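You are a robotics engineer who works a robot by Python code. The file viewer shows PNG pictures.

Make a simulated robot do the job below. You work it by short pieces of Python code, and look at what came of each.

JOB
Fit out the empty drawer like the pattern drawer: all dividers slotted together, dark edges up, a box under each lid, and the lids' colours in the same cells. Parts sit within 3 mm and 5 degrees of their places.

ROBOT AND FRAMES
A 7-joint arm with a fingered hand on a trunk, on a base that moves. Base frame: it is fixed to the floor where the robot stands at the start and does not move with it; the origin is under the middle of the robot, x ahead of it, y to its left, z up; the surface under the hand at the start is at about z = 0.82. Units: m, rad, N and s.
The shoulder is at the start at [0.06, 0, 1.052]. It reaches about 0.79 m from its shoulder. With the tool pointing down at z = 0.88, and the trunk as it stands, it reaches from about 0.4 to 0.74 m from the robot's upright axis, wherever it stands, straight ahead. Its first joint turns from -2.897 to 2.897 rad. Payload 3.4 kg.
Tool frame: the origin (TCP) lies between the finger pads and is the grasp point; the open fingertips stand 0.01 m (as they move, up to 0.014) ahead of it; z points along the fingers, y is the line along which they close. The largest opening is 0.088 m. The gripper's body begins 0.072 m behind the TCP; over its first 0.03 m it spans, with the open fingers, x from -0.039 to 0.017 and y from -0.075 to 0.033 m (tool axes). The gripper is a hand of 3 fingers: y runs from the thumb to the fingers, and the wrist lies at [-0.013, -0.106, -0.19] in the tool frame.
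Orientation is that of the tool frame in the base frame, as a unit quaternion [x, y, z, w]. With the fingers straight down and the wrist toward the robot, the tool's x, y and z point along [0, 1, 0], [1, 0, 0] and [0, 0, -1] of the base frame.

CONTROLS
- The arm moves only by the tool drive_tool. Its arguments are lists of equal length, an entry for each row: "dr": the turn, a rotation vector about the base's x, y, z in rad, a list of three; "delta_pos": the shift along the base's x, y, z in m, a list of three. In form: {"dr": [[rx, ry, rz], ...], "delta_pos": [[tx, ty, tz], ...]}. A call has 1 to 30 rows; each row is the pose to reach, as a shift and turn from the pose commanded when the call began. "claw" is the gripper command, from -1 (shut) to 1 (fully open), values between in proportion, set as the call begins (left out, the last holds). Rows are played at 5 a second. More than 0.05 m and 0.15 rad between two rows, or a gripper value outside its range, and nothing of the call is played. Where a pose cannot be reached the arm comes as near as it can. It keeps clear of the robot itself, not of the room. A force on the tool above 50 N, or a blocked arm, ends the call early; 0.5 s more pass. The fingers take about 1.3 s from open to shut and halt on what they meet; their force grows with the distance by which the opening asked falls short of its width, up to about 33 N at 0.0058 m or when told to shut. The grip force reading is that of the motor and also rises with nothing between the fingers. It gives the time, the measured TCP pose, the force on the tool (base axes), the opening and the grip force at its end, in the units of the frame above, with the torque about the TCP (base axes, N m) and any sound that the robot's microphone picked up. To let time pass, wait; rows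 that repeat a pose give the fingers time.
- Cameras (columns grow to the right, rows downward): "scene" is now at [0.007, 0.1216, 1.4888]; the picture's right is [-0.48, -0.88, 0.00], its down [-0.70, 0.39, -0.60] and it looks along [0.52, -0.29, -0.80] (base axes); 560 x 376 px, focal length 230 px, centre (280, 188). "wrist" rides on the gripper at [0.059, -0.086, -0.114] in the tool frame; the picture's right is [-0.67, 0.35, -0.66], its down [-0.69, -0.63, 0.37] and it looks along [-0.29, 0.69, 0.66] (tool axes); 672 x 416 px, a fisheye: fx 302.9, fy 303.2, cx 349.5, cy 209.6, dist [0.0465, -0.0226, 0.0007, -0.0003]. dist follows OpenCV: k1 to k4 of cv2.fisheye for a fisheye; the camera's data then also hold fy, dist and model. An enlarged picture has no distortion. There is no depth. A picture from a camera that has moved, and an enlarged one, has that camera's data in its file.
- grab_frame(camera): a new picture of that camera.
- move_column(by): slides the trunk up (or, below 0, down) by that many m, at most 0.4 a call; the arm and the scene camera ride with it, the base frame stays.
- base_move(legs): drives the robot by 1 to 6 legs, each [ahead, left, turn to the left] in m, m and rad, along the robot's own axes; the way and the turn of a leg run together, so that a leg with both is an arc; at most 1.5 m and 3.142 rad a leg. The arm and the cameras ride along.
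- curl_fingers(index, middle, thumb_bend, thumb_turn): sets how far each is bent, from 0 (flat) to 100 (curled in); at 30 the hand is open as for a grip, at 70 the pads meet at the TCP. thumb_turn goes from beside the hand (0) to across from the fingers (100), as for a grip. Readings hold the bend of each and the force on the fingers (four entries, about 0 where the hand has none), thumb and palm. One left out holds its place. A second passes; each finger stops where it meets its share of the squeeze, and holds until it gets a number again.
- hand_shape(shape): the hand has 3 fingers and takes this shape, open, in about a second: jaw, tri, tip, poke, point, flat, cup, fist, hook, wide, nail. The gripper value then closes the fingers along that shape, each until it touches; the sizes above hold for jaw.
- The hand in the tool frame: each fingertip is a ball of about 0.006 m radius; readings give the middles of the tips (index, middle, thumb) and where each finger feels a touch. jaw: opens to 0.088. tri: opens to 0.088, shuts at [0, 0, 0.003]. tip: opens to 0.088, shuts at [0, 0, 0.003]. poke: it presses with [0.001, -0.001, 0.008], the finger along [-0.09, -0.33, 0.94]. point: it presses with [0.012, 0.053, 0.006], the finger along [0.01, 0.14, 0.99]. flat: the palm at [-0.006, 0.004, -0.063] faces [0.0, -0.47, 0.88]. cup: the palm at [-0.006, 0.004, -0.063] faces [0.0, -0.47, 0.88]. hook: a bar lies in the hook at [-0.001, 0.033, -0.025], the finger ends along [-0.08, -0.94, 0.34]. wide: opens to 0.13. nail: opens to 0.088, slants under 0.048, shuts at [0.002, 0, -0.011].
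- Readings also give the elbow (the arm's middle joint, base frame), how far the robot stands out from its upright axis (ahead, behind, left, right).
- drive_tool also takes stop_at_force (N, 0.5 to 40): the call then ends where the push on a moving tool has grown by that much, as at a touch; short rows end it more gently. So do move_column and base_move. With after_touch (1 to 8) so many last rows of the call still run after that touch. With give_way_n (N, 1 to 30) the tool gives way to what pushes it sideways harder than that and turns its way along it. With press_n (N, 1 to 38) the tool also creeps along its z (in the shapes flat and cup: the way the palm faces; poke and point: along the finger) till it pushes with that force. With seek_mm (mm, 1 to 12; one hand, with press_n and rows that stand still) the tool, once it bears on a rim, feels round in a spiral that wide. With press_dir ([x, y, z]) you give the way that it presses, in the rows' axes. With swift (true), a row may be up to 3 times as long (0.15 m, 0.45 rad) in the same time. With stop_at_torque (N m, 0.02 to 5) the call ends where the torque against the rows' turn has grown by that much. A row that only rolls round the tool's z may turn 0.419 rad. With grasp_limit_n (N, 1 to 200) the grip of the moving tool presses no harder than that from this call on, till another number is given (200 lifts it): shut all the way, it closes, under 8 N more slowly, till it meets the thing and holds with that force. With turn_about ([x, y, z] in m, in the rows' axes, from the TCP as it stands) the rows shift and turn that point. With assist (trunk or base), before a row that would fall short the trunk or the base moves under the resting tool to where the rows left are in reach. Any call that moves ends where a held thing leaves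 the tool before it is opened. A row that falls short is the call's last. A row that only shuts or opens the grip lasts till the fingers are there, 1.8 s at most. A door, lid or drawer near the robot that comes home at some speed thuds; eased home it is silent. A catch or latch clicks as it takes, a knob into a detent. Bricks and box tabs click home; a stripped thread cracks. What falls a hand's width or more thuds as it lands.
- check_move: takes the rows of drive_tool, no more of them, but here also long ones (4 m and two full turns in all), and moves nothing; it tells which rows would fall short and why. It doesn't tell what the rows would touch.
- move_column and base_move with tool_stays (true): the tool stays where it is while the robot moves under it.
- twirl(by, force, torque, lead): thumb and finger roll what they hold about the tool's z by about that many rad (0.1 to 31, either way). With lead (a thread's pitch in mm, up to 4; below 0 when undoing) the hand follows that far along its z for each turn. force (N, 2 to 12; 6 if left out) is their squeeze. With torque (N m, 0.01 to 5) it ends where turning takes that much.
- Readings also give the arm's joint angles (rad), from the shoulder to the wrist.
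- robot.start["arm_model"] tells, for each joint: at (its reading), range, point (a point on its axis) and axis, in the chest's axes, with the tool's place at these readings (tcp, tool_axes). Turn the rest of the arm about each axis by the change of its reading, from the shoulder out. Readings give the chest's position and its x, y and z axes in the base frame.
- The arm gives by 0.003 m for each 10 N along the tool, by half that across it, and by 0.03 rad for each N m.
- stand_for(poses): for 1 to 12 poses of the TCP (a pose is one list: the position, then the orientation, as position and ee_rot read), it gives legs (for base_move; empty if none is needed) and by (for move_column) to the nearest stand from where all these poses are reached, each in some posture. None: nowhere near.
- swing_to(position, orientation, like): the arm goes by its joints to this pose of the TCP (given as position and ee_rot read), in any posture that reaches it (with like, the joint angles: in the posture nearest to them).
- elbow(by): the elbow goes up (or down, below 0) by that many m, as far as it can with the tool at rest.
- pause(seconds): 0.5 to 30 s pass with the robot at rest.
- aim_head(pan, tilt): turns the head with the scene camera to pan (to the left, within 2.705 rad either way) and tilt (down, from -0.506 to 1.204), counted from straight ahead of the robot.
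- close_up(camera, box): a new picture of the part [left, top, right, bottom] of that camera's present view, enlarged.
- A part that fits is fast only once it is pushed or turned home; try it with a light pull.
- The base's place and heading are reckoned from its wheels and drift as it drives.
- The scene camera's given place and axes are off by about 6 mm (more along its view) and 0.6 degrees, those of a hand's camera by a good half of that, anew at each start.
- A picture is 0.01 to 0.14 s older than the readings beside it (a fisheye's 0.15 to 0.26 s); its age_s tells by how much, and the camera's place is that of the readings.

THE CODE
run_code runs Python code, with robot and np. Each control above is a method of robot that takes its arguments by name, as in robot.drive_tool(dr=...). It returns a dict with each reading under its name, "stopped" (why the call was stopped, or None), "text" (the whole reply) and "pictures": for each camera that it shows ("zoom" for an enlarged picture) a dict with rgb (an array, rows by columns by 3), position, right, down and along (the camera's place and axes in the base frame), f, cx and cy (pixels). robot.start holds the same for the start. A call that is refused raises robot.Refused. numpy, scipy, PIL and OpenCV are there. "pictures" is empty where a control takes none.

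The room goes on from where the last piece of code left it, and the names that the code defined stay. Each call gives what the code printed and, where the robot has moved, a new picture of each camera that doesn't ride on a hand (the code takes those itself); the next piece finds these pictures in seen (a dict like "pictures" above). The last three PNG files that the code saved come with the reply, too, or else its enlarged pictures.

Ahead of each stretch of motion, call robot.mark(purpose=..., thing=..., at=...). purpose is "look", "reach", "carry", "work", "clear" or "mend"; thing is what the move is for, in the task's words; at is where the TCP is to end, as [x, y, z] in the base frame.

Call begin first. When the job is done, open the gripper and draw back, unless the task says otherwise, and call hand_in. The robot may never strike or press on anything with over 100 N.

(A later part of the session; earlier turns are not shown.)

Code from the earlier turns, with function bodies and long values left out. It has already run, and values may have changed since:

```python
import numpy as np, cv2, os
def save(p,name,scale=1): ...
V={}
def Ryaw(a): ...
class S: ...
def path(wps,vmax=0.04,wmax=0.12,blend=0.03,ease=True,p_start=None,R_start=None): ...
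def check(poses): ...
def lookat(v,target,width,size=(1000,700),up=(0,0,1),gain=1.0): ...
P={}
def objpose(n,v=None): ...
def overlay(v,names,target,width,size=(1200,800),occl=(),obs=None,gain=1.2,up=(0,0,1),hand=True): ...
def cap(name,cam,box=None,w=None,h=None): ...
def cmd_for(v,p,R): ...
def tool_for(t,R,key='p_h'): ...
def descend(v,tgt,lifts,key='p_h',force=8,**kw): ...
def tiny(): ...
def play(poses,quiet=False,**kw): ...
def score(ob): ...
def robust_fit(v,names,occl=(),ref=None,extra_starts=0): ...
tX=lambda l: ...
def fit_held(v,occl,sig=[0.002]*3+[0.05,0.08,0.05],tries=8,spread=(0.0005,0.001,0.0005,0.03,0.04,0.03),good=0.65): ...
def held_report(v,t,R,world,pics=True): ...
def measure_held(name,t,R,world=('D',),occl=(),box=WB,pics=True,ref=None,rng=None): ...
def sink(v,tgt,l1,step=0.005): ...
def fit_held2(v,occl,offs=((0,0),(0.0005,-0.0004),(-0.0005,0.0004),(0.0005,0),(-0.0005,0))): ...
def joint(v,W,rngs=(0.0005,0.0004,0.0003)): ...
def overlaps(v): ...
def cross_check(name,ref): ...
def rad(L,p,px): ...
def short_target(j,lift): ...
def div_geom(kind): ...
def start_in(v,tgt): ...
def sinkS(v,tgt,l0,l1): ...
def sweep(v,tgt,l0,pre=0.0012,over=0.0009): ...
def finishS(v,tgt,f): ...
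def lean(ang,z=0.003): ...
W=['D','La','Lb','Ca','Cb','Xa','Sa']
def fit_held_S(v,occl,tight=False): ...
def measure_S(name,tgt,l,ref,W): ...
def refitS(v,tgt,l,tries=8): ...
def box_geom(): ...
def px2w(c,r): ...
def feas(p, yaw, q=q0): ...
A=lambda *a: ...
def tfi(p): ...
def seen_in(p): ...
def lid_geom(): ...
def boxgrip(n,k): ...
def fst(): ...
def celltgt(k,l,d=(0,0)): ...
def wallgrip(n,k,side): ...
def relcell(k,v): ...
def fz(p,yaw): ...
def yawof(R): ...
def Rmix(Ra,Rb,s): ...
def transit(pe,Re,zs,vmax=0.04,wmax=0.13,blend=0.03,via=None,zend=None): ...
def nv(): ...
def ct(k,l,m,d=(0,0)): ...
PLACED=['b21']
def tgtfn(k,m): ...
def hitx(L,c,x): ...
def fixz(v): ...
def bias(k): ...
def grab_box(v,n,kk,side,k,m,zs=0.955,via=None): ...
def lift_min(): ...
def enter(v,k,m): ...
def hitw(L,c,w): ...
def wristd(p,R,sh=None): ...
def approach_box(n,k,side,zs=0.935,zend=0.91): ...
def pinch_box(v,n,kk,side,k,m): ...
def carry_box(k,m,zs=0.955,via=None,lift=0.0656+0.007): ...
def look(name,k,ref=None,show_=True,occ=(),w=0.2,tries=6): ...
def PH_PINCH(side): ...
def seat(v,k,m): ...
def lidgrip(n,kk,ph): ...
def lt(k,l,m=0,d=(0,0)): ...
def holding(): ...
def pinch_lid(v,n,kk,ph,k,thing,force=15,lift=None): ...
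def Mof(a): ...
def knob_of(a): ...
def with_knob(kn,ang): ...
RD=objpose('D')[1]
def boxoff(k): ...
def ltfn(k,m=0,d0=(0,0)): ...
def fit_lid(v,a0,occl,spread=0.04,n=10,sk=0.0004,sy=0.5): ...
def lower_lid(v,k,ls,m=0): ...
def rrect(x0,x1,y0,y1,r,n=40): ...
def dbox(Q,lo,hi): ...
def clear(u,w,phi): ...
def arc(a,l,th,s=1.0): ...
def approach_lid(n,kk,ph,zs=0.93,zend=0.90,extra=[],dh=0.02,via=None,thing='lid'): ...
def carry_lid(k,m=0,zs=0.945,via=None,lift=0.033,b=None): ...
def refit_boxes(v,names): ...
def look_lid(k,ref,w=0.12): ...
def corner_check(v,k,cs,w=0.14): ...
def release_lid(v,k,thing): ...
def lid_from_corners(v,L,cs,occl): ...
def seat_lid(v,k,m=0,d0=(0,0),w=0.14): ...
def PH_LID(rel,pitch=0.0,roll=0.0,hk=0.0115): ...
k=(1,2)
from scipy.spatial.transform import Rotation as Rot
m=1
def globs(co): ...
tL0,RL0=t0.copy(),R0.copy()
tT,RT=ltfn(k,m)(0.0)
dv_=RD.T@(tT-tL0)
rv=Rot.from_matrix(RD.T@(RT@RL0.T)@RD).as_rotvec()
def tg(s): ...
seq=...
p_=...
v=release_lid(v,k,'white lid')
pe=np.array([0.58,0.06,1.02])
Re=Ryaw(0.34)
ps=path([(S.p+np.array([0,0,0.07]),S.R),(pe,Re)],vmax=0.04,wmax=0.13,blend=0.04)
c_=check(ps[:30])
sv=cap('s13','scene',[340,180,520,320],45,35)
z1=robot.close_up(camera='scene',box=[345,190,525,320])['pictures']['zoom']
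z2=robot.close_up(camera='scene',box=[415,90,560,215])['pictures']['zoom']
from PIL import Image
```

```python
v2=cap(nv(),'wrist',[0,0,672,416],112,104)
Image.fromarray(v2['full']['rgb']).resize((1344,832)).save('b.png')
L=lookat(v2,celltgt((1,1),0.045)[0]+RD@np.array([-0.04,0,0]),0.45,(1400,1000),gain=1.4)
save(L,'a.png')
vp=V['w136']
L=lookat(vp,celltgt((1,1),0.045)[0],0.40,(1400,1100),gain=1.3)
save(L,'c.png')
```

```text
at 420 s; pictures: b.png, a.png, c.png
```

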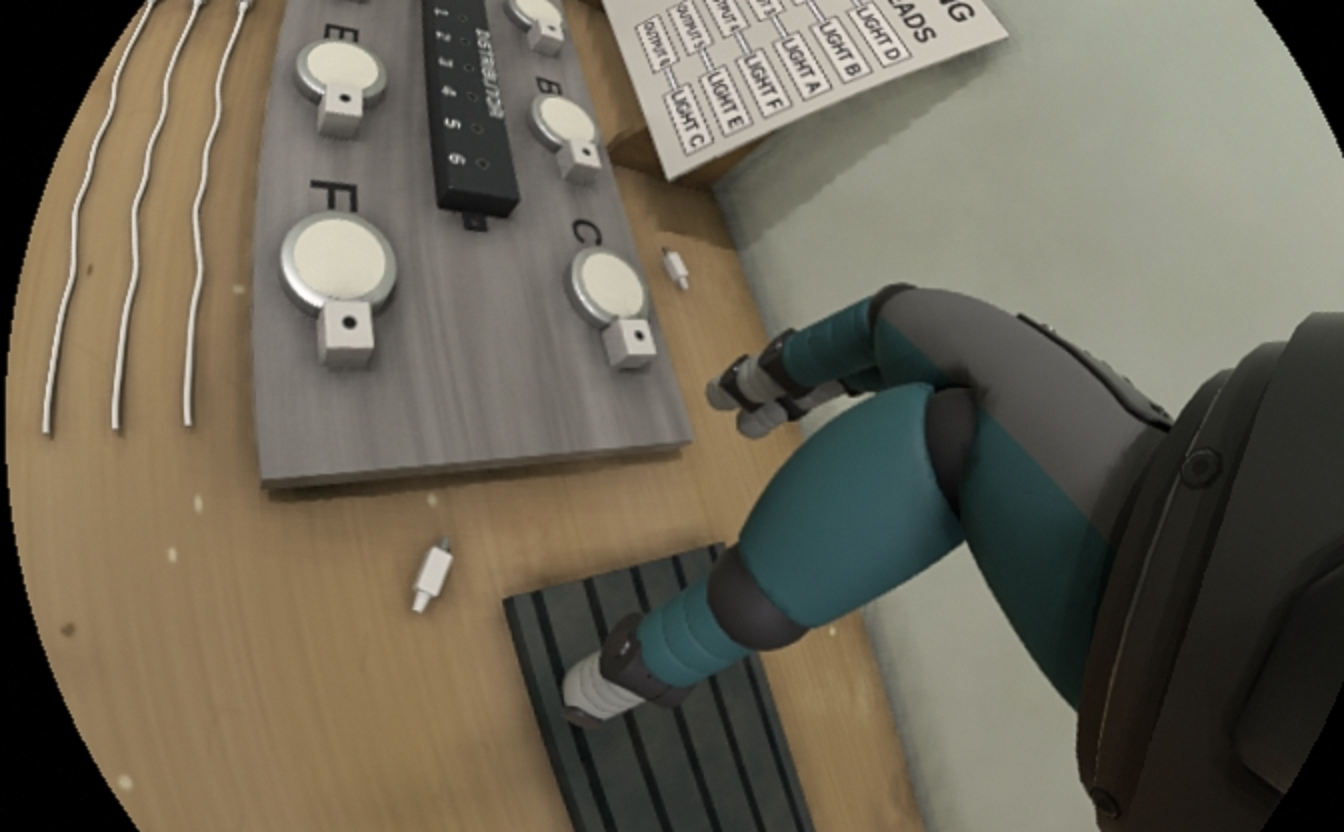

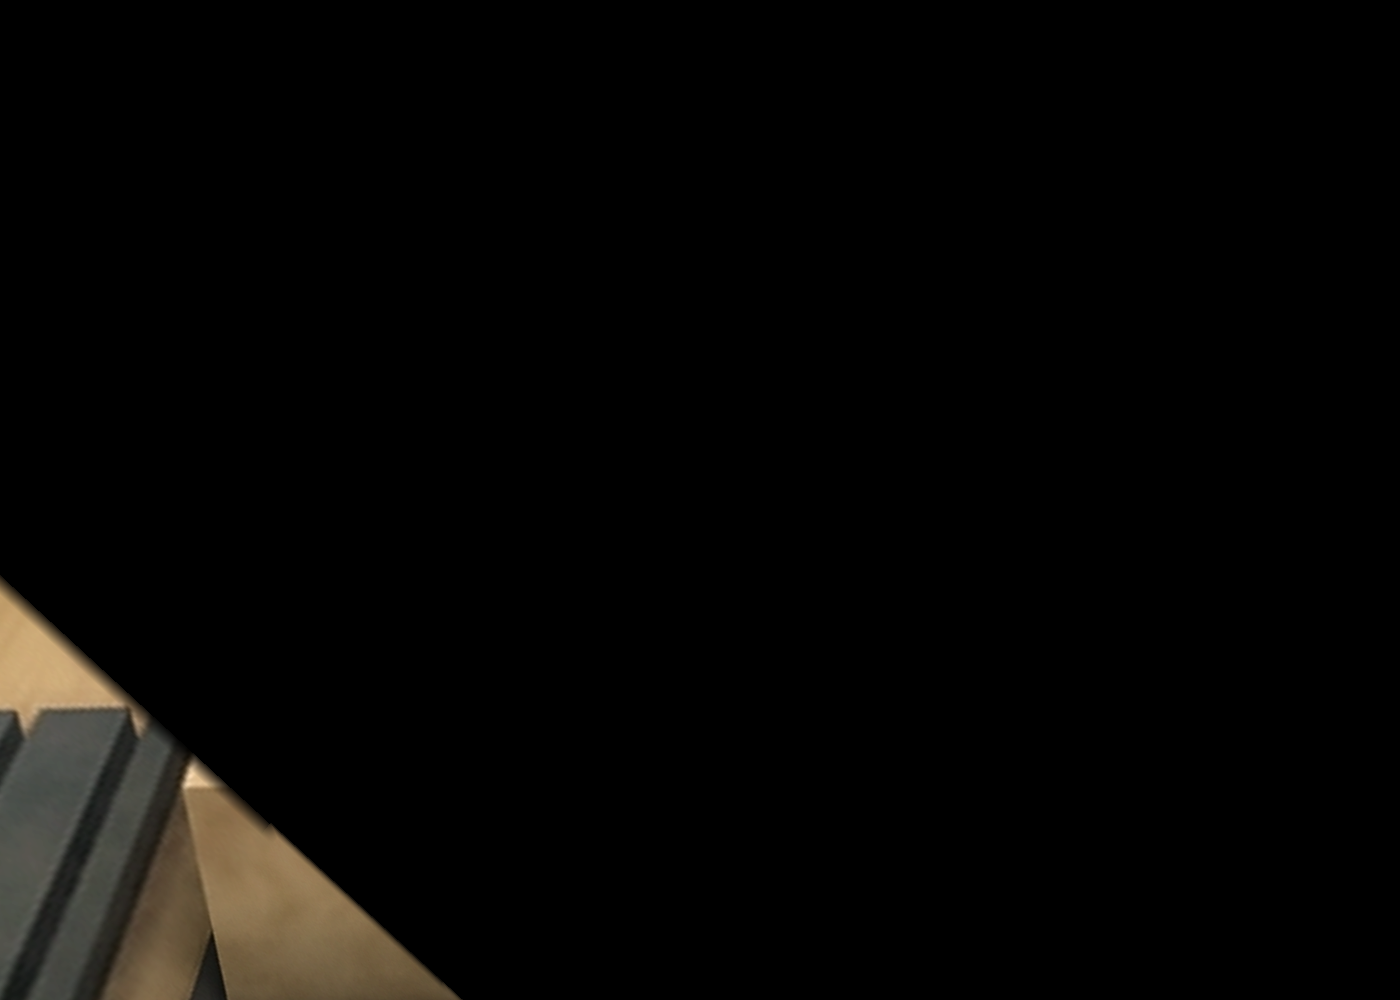

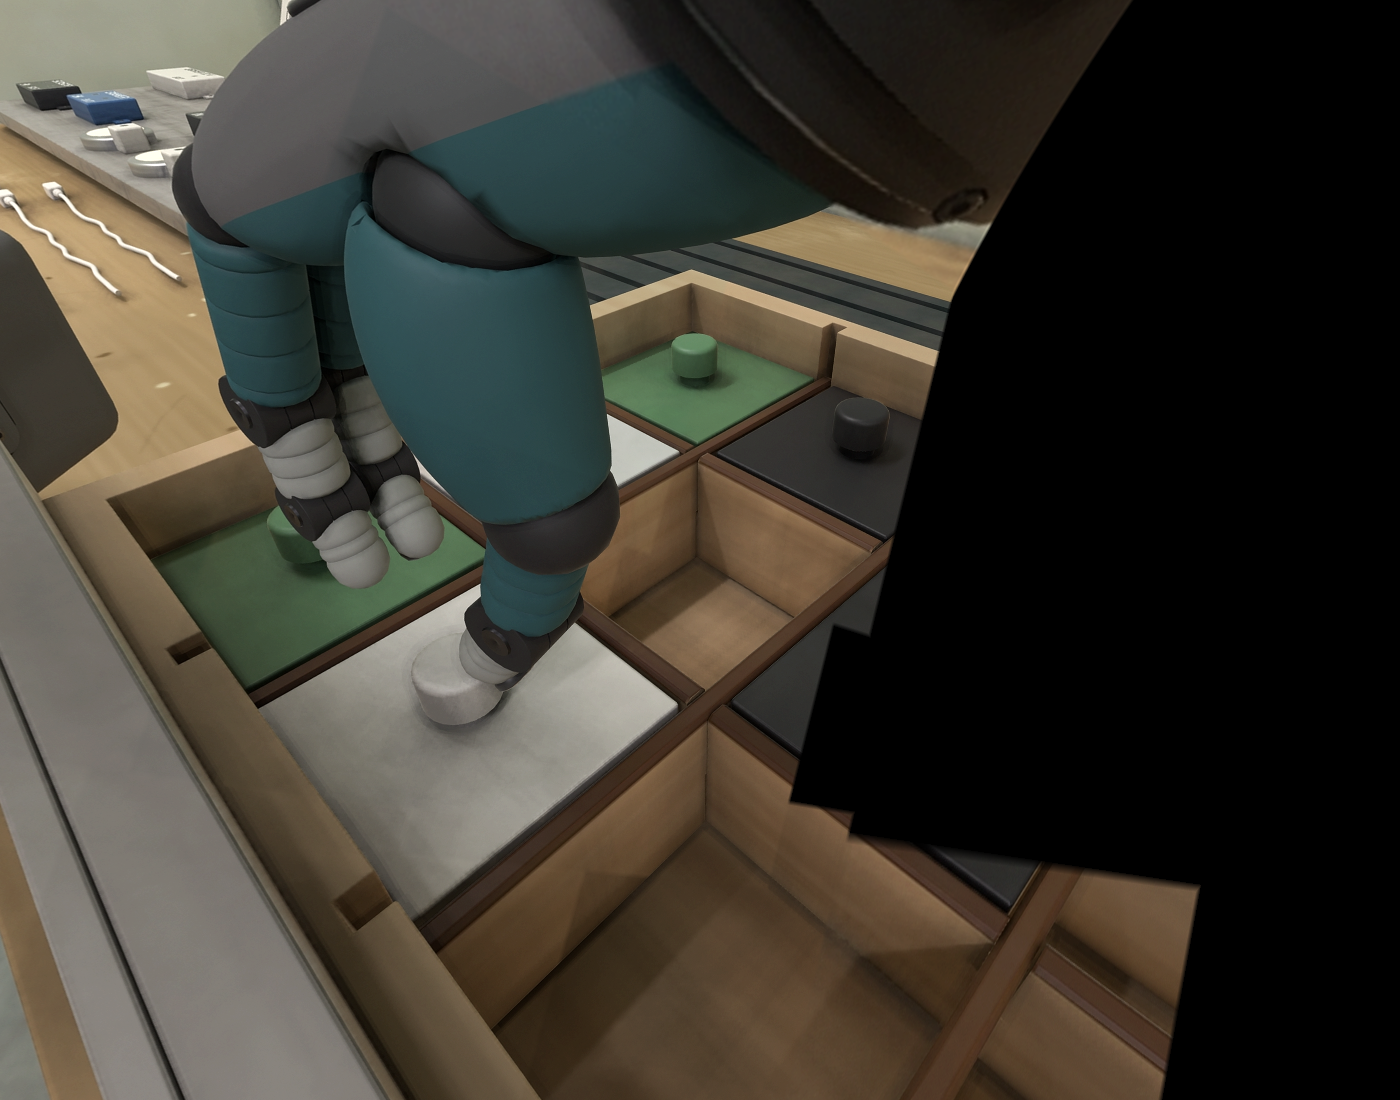

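```python
P['dv_s13']=P['dv_s11'].copy()
try:
    robust_fit(sv,W,W+PLACED,V['s11'])
except Exception as e: print('fit',e)
save(overlay(sv,W+PLACED,celltgt((2,1),0.045)[0]+RD@np.array([-0.02,0,0]),0.36,(1400,1100),occl=W+PLACED,gain=1.4),'a.png')
for n_ in PLACED:
    kk=(int(n_[1]),int(n_[2]))
    t_,R_=objpose(n_,sv); c0=celltgt(kk,0.0)[0]
    print(n_,np.round(RD.T@(t_-c0)*1000,1),'tilt deg',round(float(np.degrees(np.arccos(min(1,abs(R_[2,2]))))),2))
print(W)
```

```text
numpy/_core/fromnumeric.py:3860: RuntimeWarning: Mean of empty slice.
  return _methods._mean(a, axis=axis, dtype=dtype,
numpy/_core/_methods.py:144: RuntimeWarning: invalid value encountered in scalar divide
  ret = ret.dtype.type(ret / rcount)
code13:200: RuntimeWarning: Mean of empty slice.
  return len(r),float(np.median(np.abs(r))),float((np.abs(r)<2).mean())
   start 0 nan [ 0.1806  0.3708 -0.3792  0.1058  0.2879  0.071 ]
   start 0 nan [ 0.1806  0.3708 -0.3792  0.1058  0.2879  0.071 ]
   start 705 0.485 [-0.0015  0.0006  0.0018  0.0004  0.0009 -0.0007]
b21 [ 0.3  0.1 -0.3] tilt deg 0.5
b12 [ 0.4 -0.6  0. ] tilt deg 0.0
b02 [-0.3 -0.1  0.4] tilt deg 1.23
b00 [-0.6 -0.5  0. ] tilt deg 0.0
b01 [-0.1 -0.   0. ] tilt deg 0.0
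b10 [-0.9 -0.5  0. ] tilt deg 0.0
l02 [  0.1  -0.2 -44.7] tilt deg 0.48
l21 [  0.1  -0.4 -45.3] tilt deg 0.24
l00 [ -0.4  -0.6 -44.9] tilt deg 0.15
l10 [ -0.5   0.5 -44.3] tilt deg 0.38
l01 [  0.2  -0.5 -44.9] tilt deg 0.29
l12 [ -0.1  -0.8 -44.4] tilt deg 0.32
['D', 'La', 'Lb', 'Ca', 'Cb', 'Xa', 'Sa', 'Sb', 'Sc']
at 420 s; pictures: a.png
```

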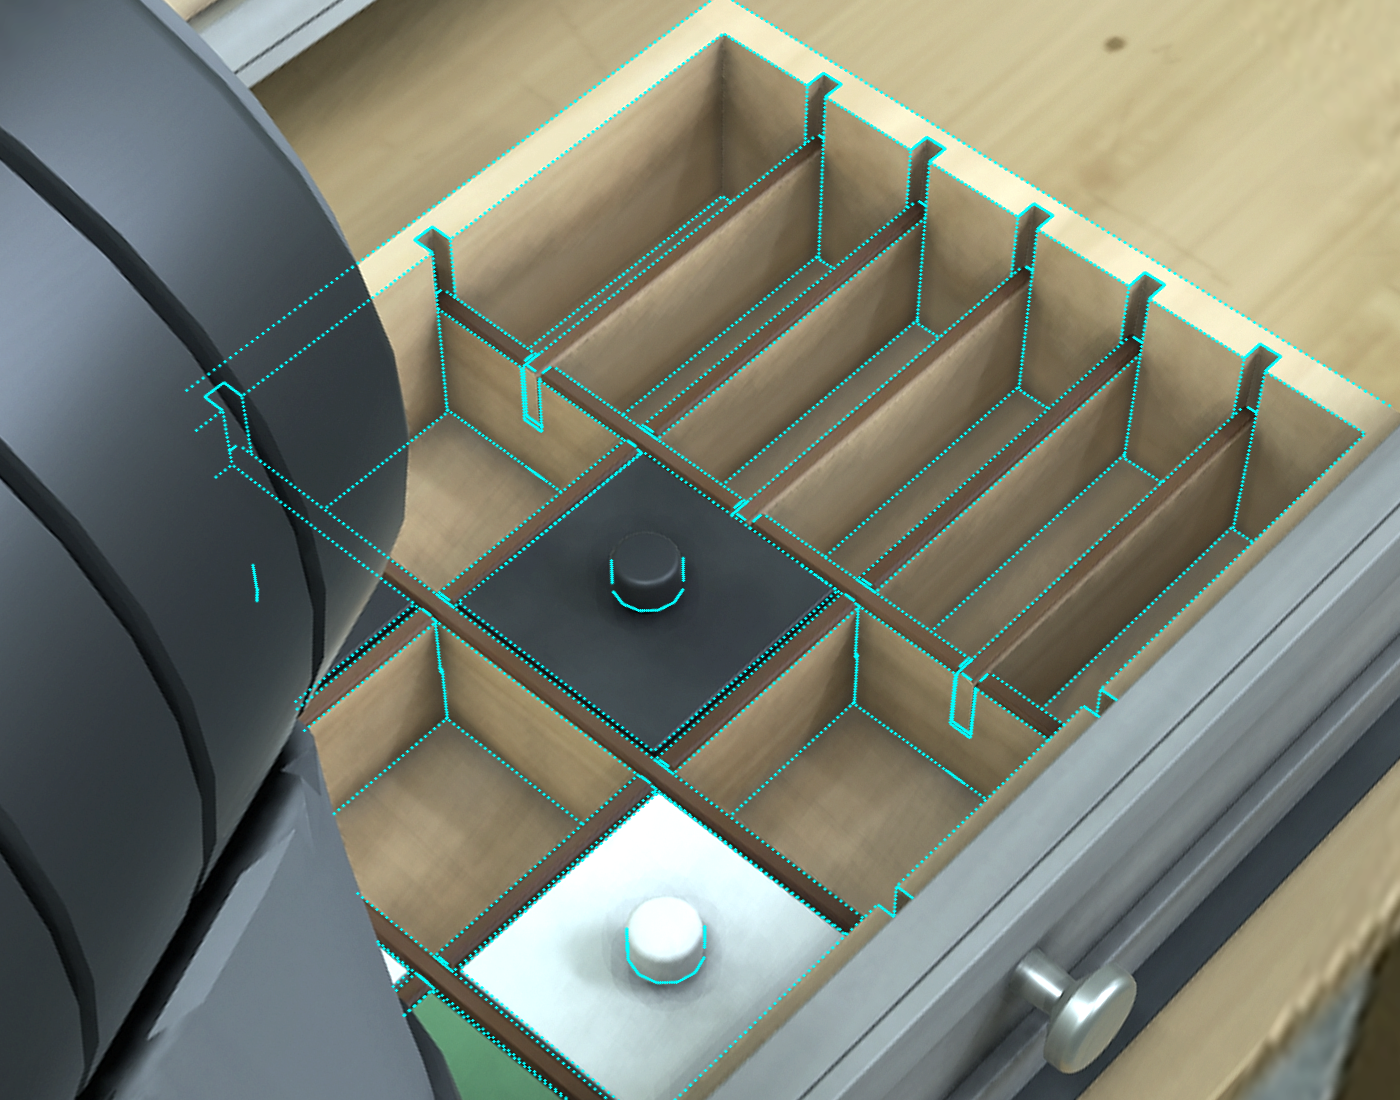

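Request:
hand_in()

```text
Handed in.
```

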